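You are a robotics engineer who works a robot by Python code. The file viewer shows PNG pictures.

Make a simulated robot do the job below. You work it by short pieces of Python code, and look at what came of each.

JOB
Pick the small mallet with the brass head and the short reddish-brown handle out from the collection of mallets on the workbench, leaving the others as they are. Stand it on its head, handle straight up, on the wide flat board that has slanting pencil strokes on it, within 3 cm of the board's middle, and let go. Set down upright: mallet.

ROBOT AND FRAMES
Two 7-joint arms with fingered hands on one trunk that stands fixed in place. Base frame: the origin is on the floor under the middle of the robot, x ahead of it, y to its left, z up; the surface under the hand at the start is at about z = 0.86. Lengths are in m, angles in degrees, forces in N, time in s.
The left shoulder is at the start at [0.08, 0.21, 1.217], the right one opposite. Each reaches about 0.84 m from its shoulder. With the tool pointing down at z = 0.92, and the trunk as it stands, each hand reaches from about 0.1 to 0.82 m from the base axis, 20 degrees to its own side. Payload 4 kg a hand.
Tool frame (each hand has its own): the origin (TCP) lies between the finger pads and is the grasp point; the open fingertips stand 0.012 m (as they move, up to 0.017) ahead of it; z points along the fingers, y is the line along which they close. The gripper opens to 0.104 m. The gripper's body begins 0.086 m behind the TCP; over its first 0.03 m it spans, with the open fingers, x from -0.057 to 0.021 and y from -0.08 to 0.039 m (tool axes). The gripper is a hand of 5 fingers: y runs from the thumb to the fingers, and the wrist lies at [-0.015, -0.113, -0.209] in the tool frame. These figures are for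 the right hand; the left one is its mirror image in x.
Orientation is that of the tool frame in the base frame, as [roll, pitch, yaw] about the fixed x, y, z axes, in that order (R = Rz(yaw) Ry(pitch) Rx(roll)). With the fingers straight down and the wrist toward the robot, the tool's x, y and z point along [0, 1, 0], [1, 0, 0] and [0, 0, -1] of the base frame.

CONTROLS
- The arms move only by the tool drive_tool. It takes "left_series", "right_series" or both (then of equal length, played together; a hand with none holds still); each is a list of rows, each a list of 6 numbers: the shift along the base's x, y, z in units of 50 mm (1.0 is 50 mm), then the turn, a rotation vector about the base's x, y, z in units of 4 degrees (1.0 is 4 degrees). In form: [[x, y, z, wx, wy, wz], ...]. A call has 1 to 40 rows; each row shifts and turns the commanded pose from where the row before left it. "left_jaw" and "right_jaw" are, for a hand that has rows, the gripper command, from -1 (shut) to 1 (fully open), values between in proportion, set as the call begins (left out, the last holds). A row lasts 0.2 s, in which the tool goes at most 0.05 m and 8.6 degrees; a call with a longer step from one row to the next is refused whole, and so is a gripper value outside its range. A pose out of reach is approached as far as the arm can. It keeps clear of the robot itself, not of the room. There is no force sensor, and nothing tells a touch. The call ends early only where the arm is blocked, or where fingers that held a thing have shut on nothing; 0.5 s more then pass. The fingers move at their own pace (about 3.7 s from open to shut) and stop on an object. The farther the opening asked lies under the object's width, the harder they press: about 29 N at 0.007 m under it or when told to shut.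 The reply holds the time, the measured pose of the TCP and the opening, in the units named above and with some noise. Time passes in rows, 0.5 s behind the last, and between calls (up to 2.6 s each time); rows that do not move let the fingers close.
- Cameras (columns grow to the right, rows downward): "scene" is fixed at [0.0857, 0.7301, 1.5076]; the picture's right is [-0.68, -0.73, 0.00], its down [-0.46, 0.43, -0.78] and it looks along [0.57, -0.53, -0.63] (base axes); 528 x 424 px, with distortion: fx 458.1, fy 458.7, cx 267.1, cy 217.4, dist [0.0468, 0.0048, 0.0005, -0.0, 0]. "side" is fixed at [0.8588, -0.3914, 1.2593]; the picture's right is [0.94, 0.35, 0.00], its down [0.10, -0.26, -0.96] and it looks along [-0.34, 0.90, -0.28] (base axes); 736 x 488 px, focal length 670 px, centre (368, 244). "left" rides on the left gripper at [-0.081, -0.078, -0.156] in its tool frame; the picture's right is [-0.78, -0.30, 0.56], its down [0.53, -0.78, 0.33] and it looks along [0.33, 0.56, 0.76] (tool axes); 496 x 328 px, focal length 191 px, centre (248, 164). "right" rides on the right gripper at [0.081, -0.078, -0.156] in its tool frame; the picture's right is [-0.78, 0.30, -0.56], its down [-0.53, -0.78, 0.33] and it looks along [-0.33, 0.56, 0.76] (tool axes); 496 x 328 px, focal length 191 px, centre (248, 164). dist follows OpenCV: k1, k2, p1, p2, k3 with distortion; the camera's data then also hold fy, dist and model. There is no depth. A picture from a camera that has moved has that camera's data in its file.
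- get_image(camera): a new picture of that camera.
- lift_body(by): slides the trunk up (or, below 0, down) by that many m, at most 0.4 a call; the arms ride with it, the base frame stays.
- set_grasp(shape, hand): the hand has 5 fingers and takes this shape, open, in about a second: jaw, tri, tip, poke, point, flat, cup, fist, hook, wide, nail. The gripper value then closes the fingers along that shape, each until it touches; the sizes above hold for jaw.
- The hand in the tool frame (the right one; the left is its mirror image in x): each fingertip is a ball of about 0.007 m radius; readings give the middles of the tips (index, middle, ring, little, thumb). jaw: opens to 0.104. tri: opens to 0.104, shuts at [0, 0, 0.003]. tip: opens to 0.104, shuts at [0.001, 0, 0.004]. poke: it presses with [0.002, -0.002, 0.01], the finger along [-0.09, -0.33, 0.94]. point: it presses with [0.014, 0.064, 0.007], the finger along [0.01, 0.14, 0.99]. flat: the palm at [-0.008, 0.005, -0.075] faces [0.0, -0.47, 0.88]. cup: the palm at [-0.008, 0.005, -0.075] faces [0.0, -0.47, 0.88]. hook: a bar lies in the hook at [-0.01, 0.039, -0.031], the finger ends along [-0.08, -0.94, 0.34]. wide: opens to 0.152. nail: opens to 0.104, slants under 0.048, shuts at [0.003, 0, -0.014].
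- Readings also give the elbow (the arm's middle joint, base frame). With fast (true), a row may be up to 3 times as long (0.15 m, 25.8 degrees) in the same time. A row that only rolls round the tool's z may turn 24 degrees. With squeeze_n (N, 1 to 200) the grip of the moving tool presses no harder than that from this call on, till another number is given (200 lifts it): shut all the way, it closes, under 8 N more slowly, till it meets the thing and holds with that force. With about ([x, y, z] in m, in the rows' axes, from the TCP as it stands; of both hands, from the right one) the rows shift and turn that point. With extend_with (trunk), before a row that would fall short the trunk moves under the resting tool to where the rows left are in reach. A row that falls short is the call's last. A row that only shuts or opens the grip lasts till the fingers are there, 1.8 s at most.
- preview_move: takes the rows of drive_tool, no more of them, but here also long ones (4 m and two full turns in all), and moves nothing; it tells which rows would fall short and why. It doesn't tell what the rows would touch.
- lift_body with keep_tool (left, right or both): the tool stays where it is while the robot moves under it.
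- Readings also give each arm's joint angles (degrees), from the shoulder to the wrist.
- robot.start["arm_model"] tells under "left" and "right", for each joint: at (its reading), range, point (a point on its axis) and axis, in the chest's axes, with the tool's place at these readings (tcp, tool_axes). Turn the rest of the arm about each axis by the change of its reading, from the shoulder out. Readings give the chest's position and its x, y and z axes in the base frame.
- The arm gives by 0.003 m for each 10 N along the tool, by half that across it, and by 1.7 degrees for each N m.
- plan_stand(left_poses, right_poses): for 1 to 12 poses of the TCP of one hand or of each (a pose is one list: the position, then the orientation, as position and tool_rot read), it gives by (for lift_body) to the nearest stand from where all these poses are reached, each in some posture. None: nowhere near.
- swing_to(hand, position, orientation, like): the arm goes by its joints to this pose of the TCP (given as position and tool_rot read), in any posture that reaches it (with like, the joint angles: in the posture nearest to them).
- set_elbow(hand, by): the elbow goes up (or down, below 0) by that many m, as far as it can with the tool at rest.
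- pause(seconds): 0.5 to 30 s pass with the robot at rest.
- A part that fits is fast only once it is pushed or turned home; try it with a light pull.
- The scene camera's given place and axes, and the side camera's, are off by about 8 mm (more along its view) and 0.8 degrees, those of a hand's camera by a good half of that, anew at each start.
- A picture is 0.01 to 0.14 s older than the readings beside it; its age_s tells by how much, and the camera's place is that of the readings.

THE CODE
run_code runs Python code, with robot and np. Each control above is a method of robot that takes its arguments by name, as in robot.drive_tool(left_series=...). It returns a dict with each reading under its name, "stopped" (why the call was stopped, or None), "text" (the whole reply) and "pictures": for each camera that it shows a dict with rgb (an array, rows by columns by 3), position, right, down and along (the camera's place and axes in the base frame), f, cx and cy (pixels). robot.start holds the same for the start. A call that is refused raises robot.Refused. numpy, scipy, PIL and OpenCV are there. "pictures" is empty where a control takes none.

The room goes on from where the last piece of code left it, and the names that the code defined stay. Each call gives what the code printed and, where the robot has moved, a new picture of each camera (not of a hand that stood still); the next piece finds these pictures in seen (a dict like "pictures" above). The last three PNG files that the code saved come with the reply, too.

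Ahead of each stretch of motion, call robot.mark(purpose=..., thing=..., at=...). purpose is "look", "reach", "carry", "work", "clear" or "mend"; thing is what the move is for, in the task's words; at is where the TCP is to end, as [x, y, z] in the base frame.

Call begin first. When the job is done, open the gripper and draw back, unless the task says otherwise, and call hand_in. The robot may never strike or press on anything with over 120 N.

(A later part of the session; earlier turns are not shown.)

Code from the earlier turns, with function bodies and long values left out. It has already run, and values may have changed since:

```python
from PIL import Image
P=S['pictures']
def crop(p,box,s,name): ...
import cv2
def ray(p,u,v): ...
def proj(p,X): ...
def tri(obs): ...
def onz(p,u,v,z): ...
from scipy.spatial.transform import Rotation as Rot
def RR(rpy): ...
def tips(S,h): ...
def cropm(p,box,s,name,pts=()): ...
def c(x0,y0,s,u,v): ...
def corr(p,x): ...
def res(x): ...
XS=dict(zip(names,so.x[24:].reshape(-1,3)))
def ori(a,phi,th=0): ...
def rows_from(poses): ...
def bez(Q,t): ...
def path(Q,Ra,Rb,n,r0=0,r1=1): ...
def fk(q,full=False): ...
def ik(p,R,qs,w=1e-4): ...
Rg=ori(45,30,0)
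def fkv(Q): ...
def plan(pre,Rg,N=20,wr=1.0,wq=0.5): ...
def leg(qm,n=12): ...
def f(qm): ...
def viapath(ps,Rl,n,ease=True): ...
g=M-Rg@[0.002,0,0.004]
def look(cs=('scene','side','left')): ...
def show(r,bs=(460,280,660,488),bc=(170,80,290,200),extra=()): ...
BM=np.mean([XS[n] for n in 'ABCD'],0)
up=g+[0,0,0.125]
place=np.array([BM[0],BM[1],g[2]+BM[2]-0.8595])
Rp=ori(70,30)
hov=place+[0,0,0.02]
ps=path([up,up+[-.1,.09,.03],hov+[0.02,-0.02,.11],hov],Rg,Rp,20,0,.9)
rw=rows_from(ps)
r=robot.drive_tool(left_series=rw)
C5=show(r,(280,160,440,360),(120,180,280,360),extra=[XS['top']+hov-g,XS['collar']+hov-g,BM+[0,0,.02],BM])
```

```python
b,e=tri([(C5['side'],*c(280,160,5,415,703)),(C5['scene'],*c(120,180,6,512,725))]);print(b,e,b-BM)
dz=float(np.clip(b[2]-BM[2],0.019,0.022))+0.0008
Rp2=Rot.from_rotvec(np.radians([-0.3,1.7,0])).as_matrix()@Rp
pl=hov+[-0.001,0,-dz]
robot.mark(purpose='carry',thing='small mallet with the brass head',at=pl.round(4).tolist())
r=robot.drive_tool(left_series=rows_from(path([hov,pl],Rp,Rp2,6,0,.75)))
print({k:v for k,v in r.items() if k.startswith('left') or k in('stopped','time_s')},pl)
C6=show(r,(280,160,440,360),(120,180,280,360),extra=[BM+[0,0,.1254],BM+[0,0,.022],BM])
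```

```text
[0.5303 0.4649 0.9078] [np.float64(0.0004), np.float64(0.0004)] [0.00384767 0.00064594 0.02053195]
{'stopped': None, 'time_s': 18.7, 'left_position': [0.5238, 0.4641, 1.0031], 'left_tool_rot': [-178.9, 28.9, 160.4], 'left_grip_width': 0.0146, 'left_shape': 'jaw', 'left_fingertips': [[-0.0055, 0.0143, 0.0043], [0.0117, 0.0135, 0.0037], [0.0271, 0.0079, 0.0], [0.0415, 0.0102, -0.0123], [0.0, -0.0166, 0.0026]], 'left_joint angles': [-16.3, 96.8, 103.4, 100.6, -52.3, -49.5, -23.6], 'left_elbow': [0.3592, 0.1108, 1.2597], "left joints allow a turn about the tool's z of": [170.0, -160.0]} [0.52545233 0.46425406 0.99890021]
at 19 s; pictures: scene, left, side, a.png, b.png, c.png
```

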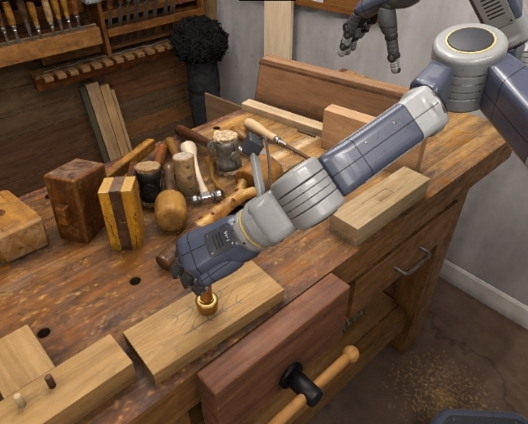

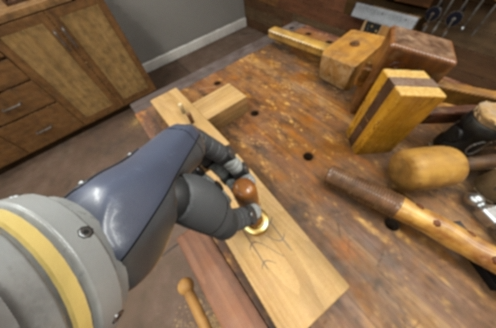

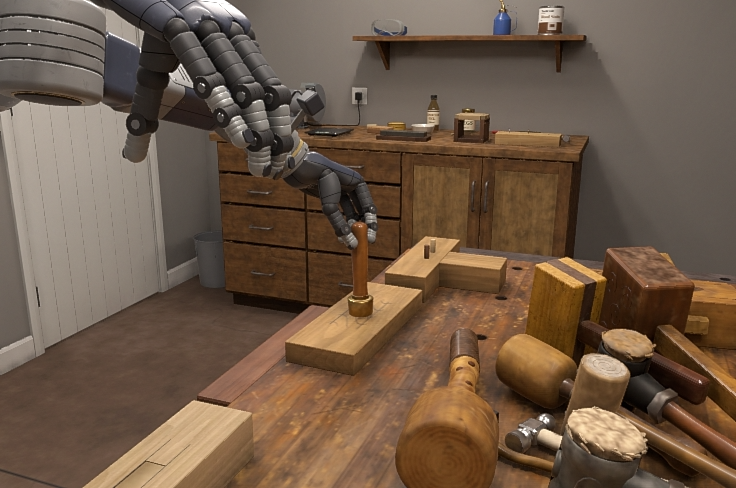

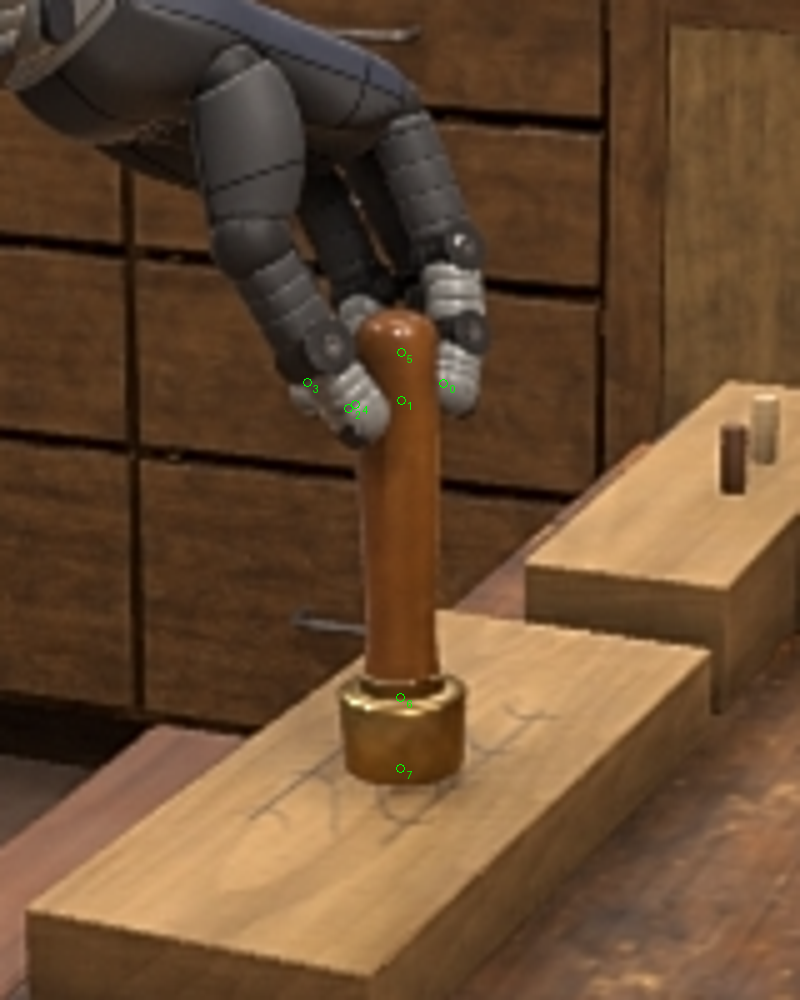

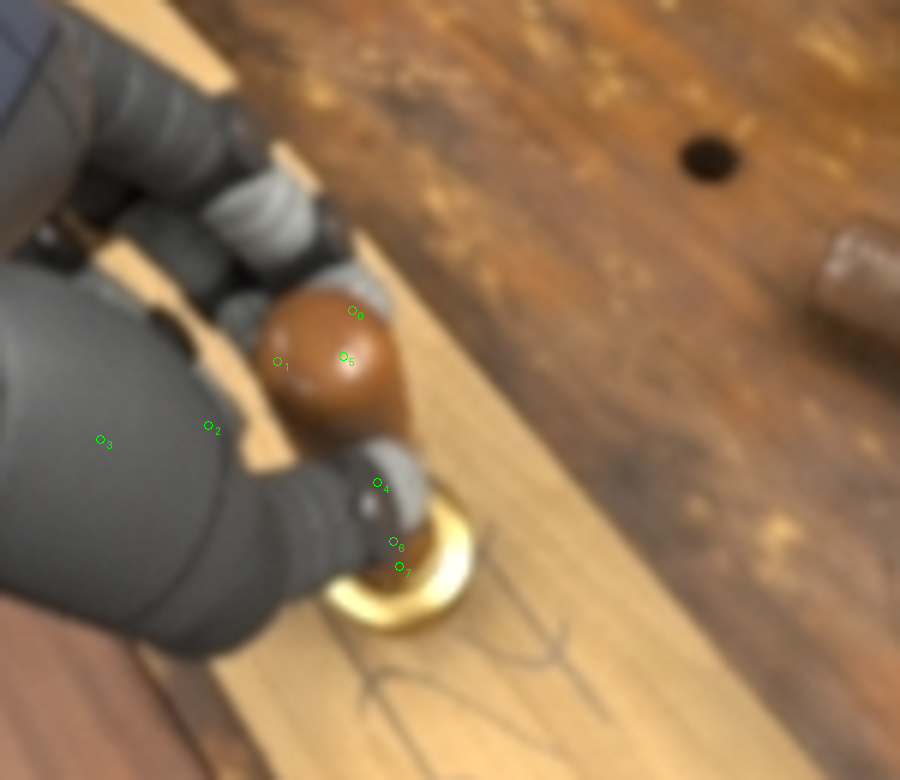

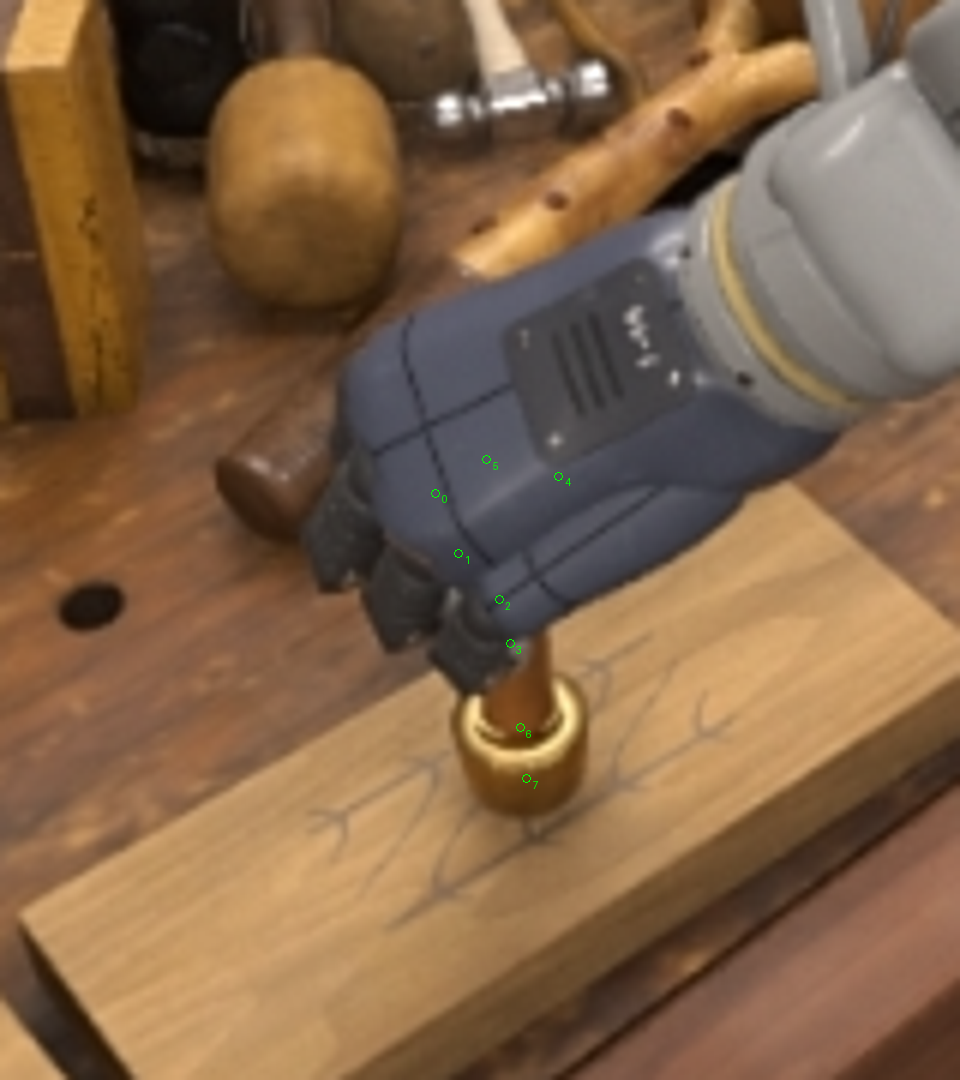

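```python
for i in range(4):
    q=robot.get_image(camera='left');print(q['text'][:200].replace('\n',' | '),q['pictures']['left']['position'])
def shift(a,b,box):
    A=cv2.cvtColor(np.asarray(a['rgb']).astype(np.uint8),cv2.COLOR_RGB2GRAY).astype(np.float32);B=cv2.cvtColor(np.asarray(b['rgb']).astype(np.uint8),cv2.COLOR_RGB2GRAY).astype(np.float32)
    x0,y0,x1,y1=box;m=18;s=8
    Tm=cv2.resize(A[y0:y1,x0:x1],None,fx=s,fy=s,interpolation=cv2.INTER_CUBIC);I=cv2.resize(B[y0-m:y1+m,x0-m:x1+m],None,fx=s,fy=s,interpolation=cv2.INTER_CUBIC)
    _,v,_,l=cv2.minMaxLoc(cv2.matchTemplate(I,Tm,cv2.TM_CCOEFF_NORMED));return (np.array(l)/s-m),round(v,2)
C7=look()
for nm,box in [('handle top',(353,208,369,218)),('head',(352,282,375,302)),('thumb',(338,210,354,226)),('index',(366,194,378,220))]:
    print(nm,shift(C5['side'],C6['side'],box),shift(C5['side'],C7['side'],box))
print('in hand',shift(C5['left'],C7['left'],(250,222,266,234)),shift(C5['left'],C7['left'],(236,181,254,197)))
ring=[BM+[.0008+.017*np.cos(t),.017*np.sin(t),0] for t in np.linspace(0,2*np.pi,12,endpoint=False)]
cropm(C7['side'],(335,285,390,330),16,'a.png',ring);cropm(C7['scene'],(185,280,230,330),16,'b.png',ring)
```

```text
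taken [0.4949 0.3947 1.1786]
taken [0.4949 0.3947 1.1786]
taken [0.4949 0.3947 1.1786]
taken [0.4949 0.3947 1.1786]
handle top (array([-1.  , 12.75]), 0.91) (array([-1.  , 12.75]), 0.91)
head (array([-2.125, 12.   ]), 0.92) (array([-2.125, 12.   ]), 0.92)
thumb (array([-1., 13.]), 0.97) (array([-1., 13.]), 0.97)
index (array([-1.125, 13.   ]), 0.96) (array([-1.125, 13.   ]), 0.96)
in hand (array([ 0.25, -1.  ]), 0.99) (array([0., 0.]), 1.0)
at 19 s; pictures: a.png, b.png
```

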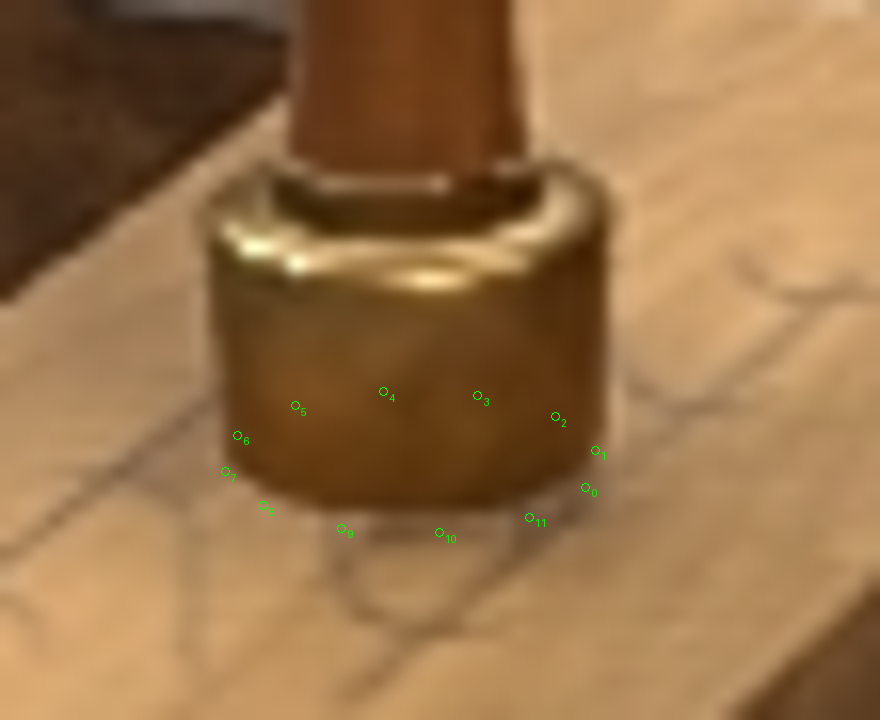

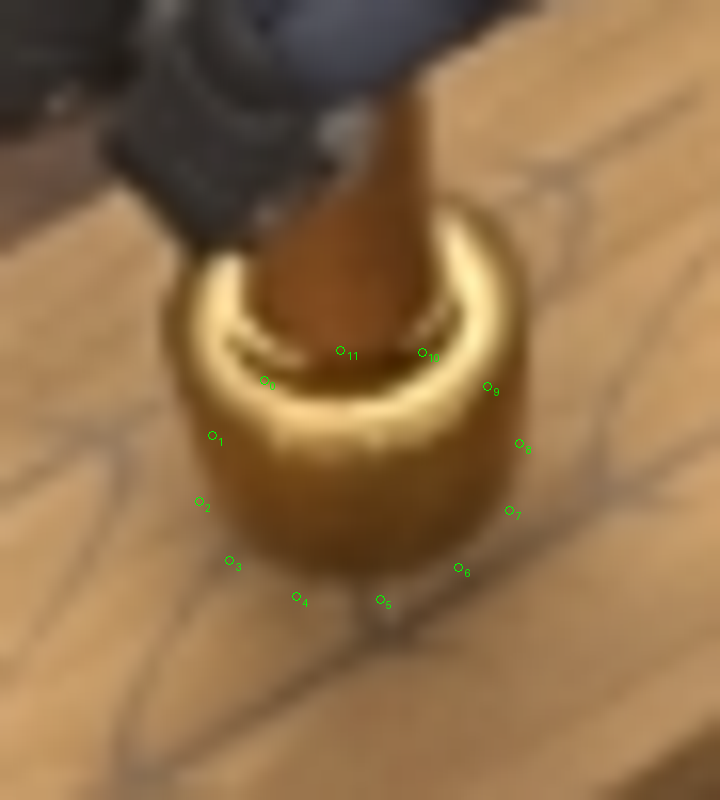

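```python
end=pl+[-0.05,-0.02,0.14]
rw=rows_from(path([pl,pl+[0,0,0.08],end],Rp2,Rp2,8))
assert 'every row' in robot.preview_move(left_series=rw)['text']
robot.mark(purpose='clear',thing='small mallet with the brass head',at=end.round(4).tolist())
r=robot.drive_tool(left_series=[[0]*6],left_jaw=0.15)
print(r['left_grip_width'],r['left_position'],r['left_fingertips'],r['stopped'])
assert r['left_grip_width']>0.045
r=robot.drive_tool(left_series=rw,left_jaw=1)
print({k:v for k,v in r.items() if k.startswith('left') or k in('stopped','time_s')})
C8=look();E=[BM+[0,0,.1254],BM+[0,0,.022],BM]
cropm(C8['side'],(280,160,440,380),5,'a.png',E);cropm(C8['scene'],(110,200,300,390),5,'b.png',E)
Image.fromarray(np.hstack([np.asarray(P['side']['rgb'])[230:,380:],np.asarray(C8['side']['rgb'])[230:,380:]]).astype(np.uint8)).resize((1424,516)).save('c.png')
```

```text
0.0602 [0.5246, 0.4631, 0.9974] [[-0.0061, 0.0372, 0.004], [0.0113, 0.0375, 0.0042], [0.0268, 0.0371, 0.0001], [0.0435, 0.039, -0.0122], [-0.0003, -0.0388, 0.0035]] None
{'stopped': None, 'time_s': 23.0, 'left_position': [0.4752, 0.4445, 1.1392], 'left_tool_rot': [-179.1, 28.6, 160.6], 'left_grip_width': 0.096, 'left_shape': 'jaw', 'left_fingertips': [[-0.0068, 0.0581, 0.0028], [0.0112, 0.0592, 0.0046], [0.0277, 0.0599, 0.0011], [0.0438, 0.0569, -0.0199], [0.0003, -0.059, 0.0014]], 'left_joint angles': [-23.6, 108.8, 79.7, 109.2, -74.3, -66.0, -14.9], 'left_elbow': [0.3337, 0.076, 1.3094], "left joints allow a turn about the tool's z of": [100.0, -110.0]}
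at 25 s; pictures: scene, left, side, a.png, b.png, c.png
```

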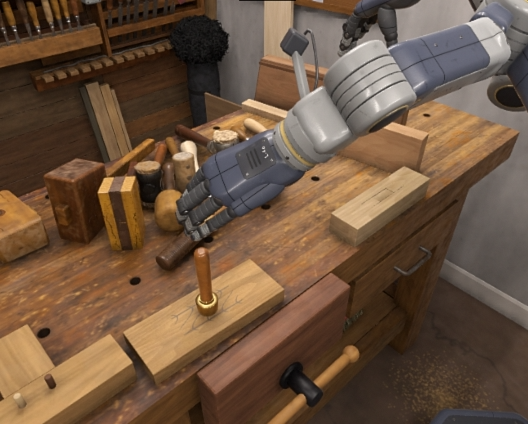

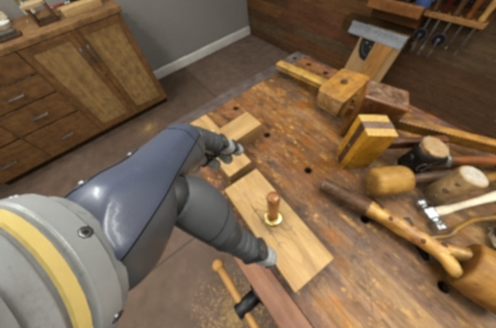

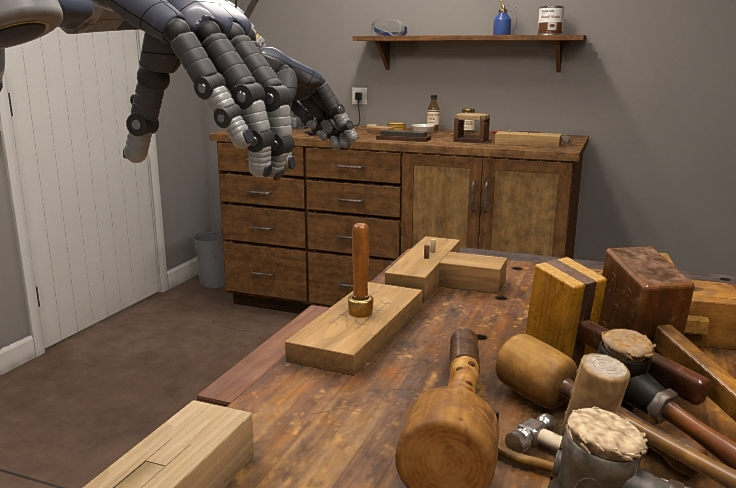

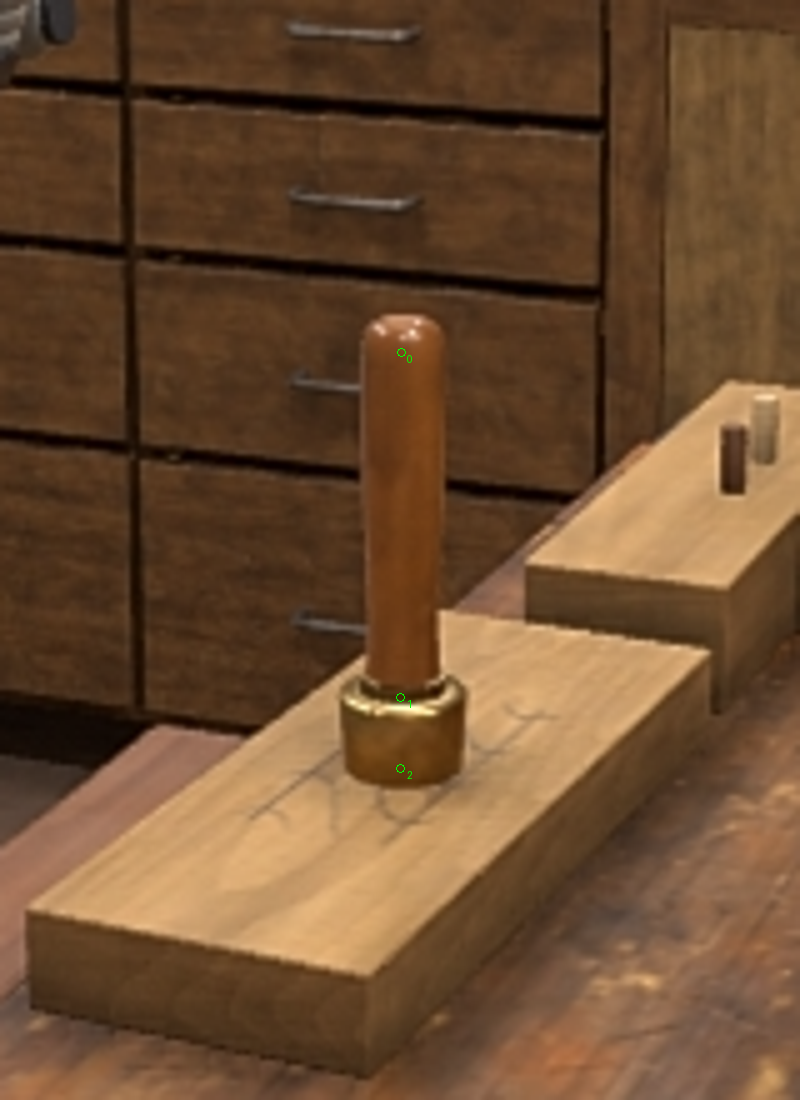

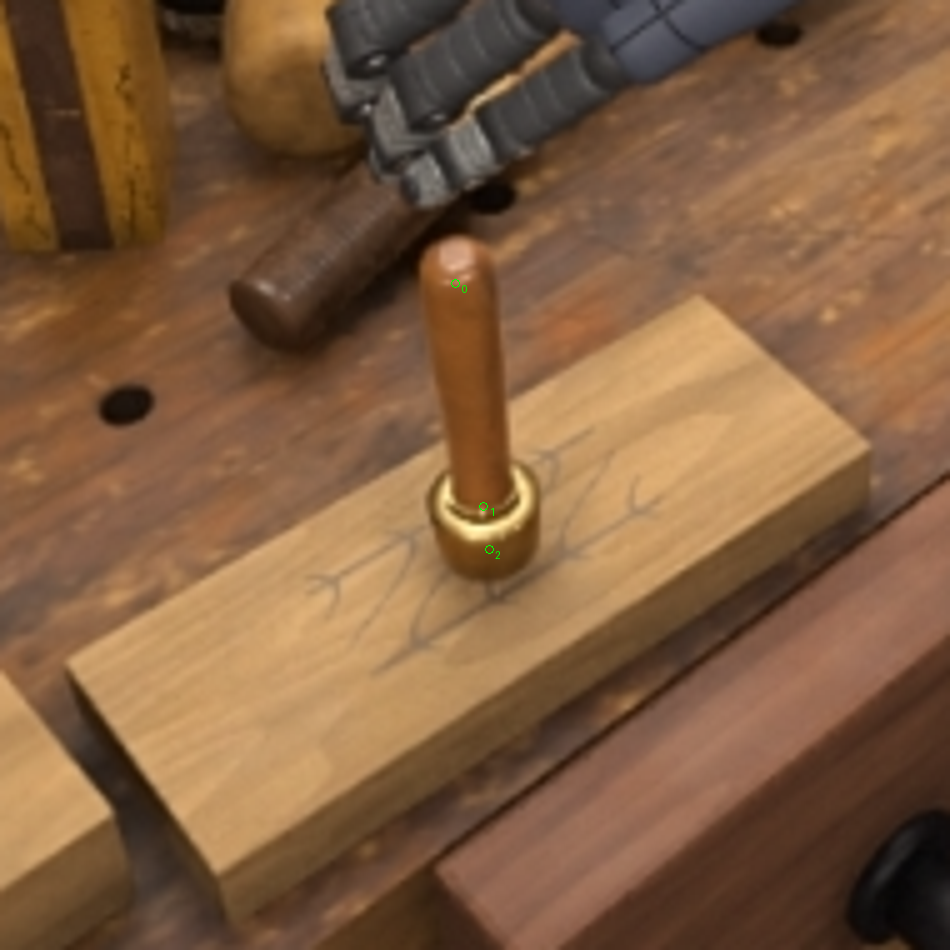

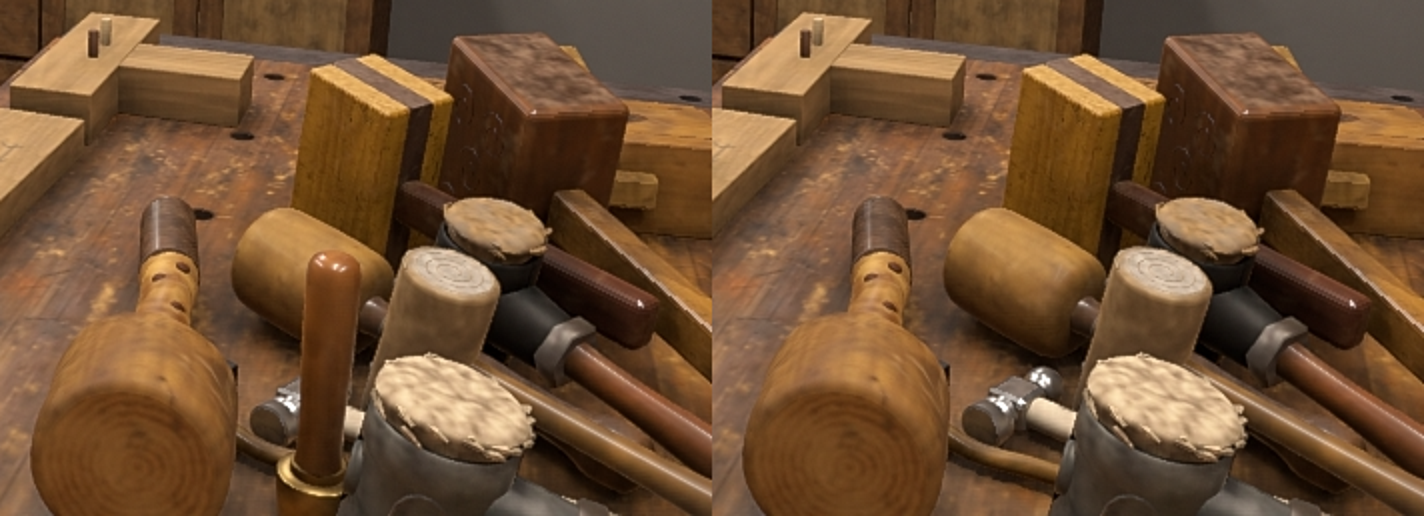

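Request:
hand_in()

```text
Handed in.
```

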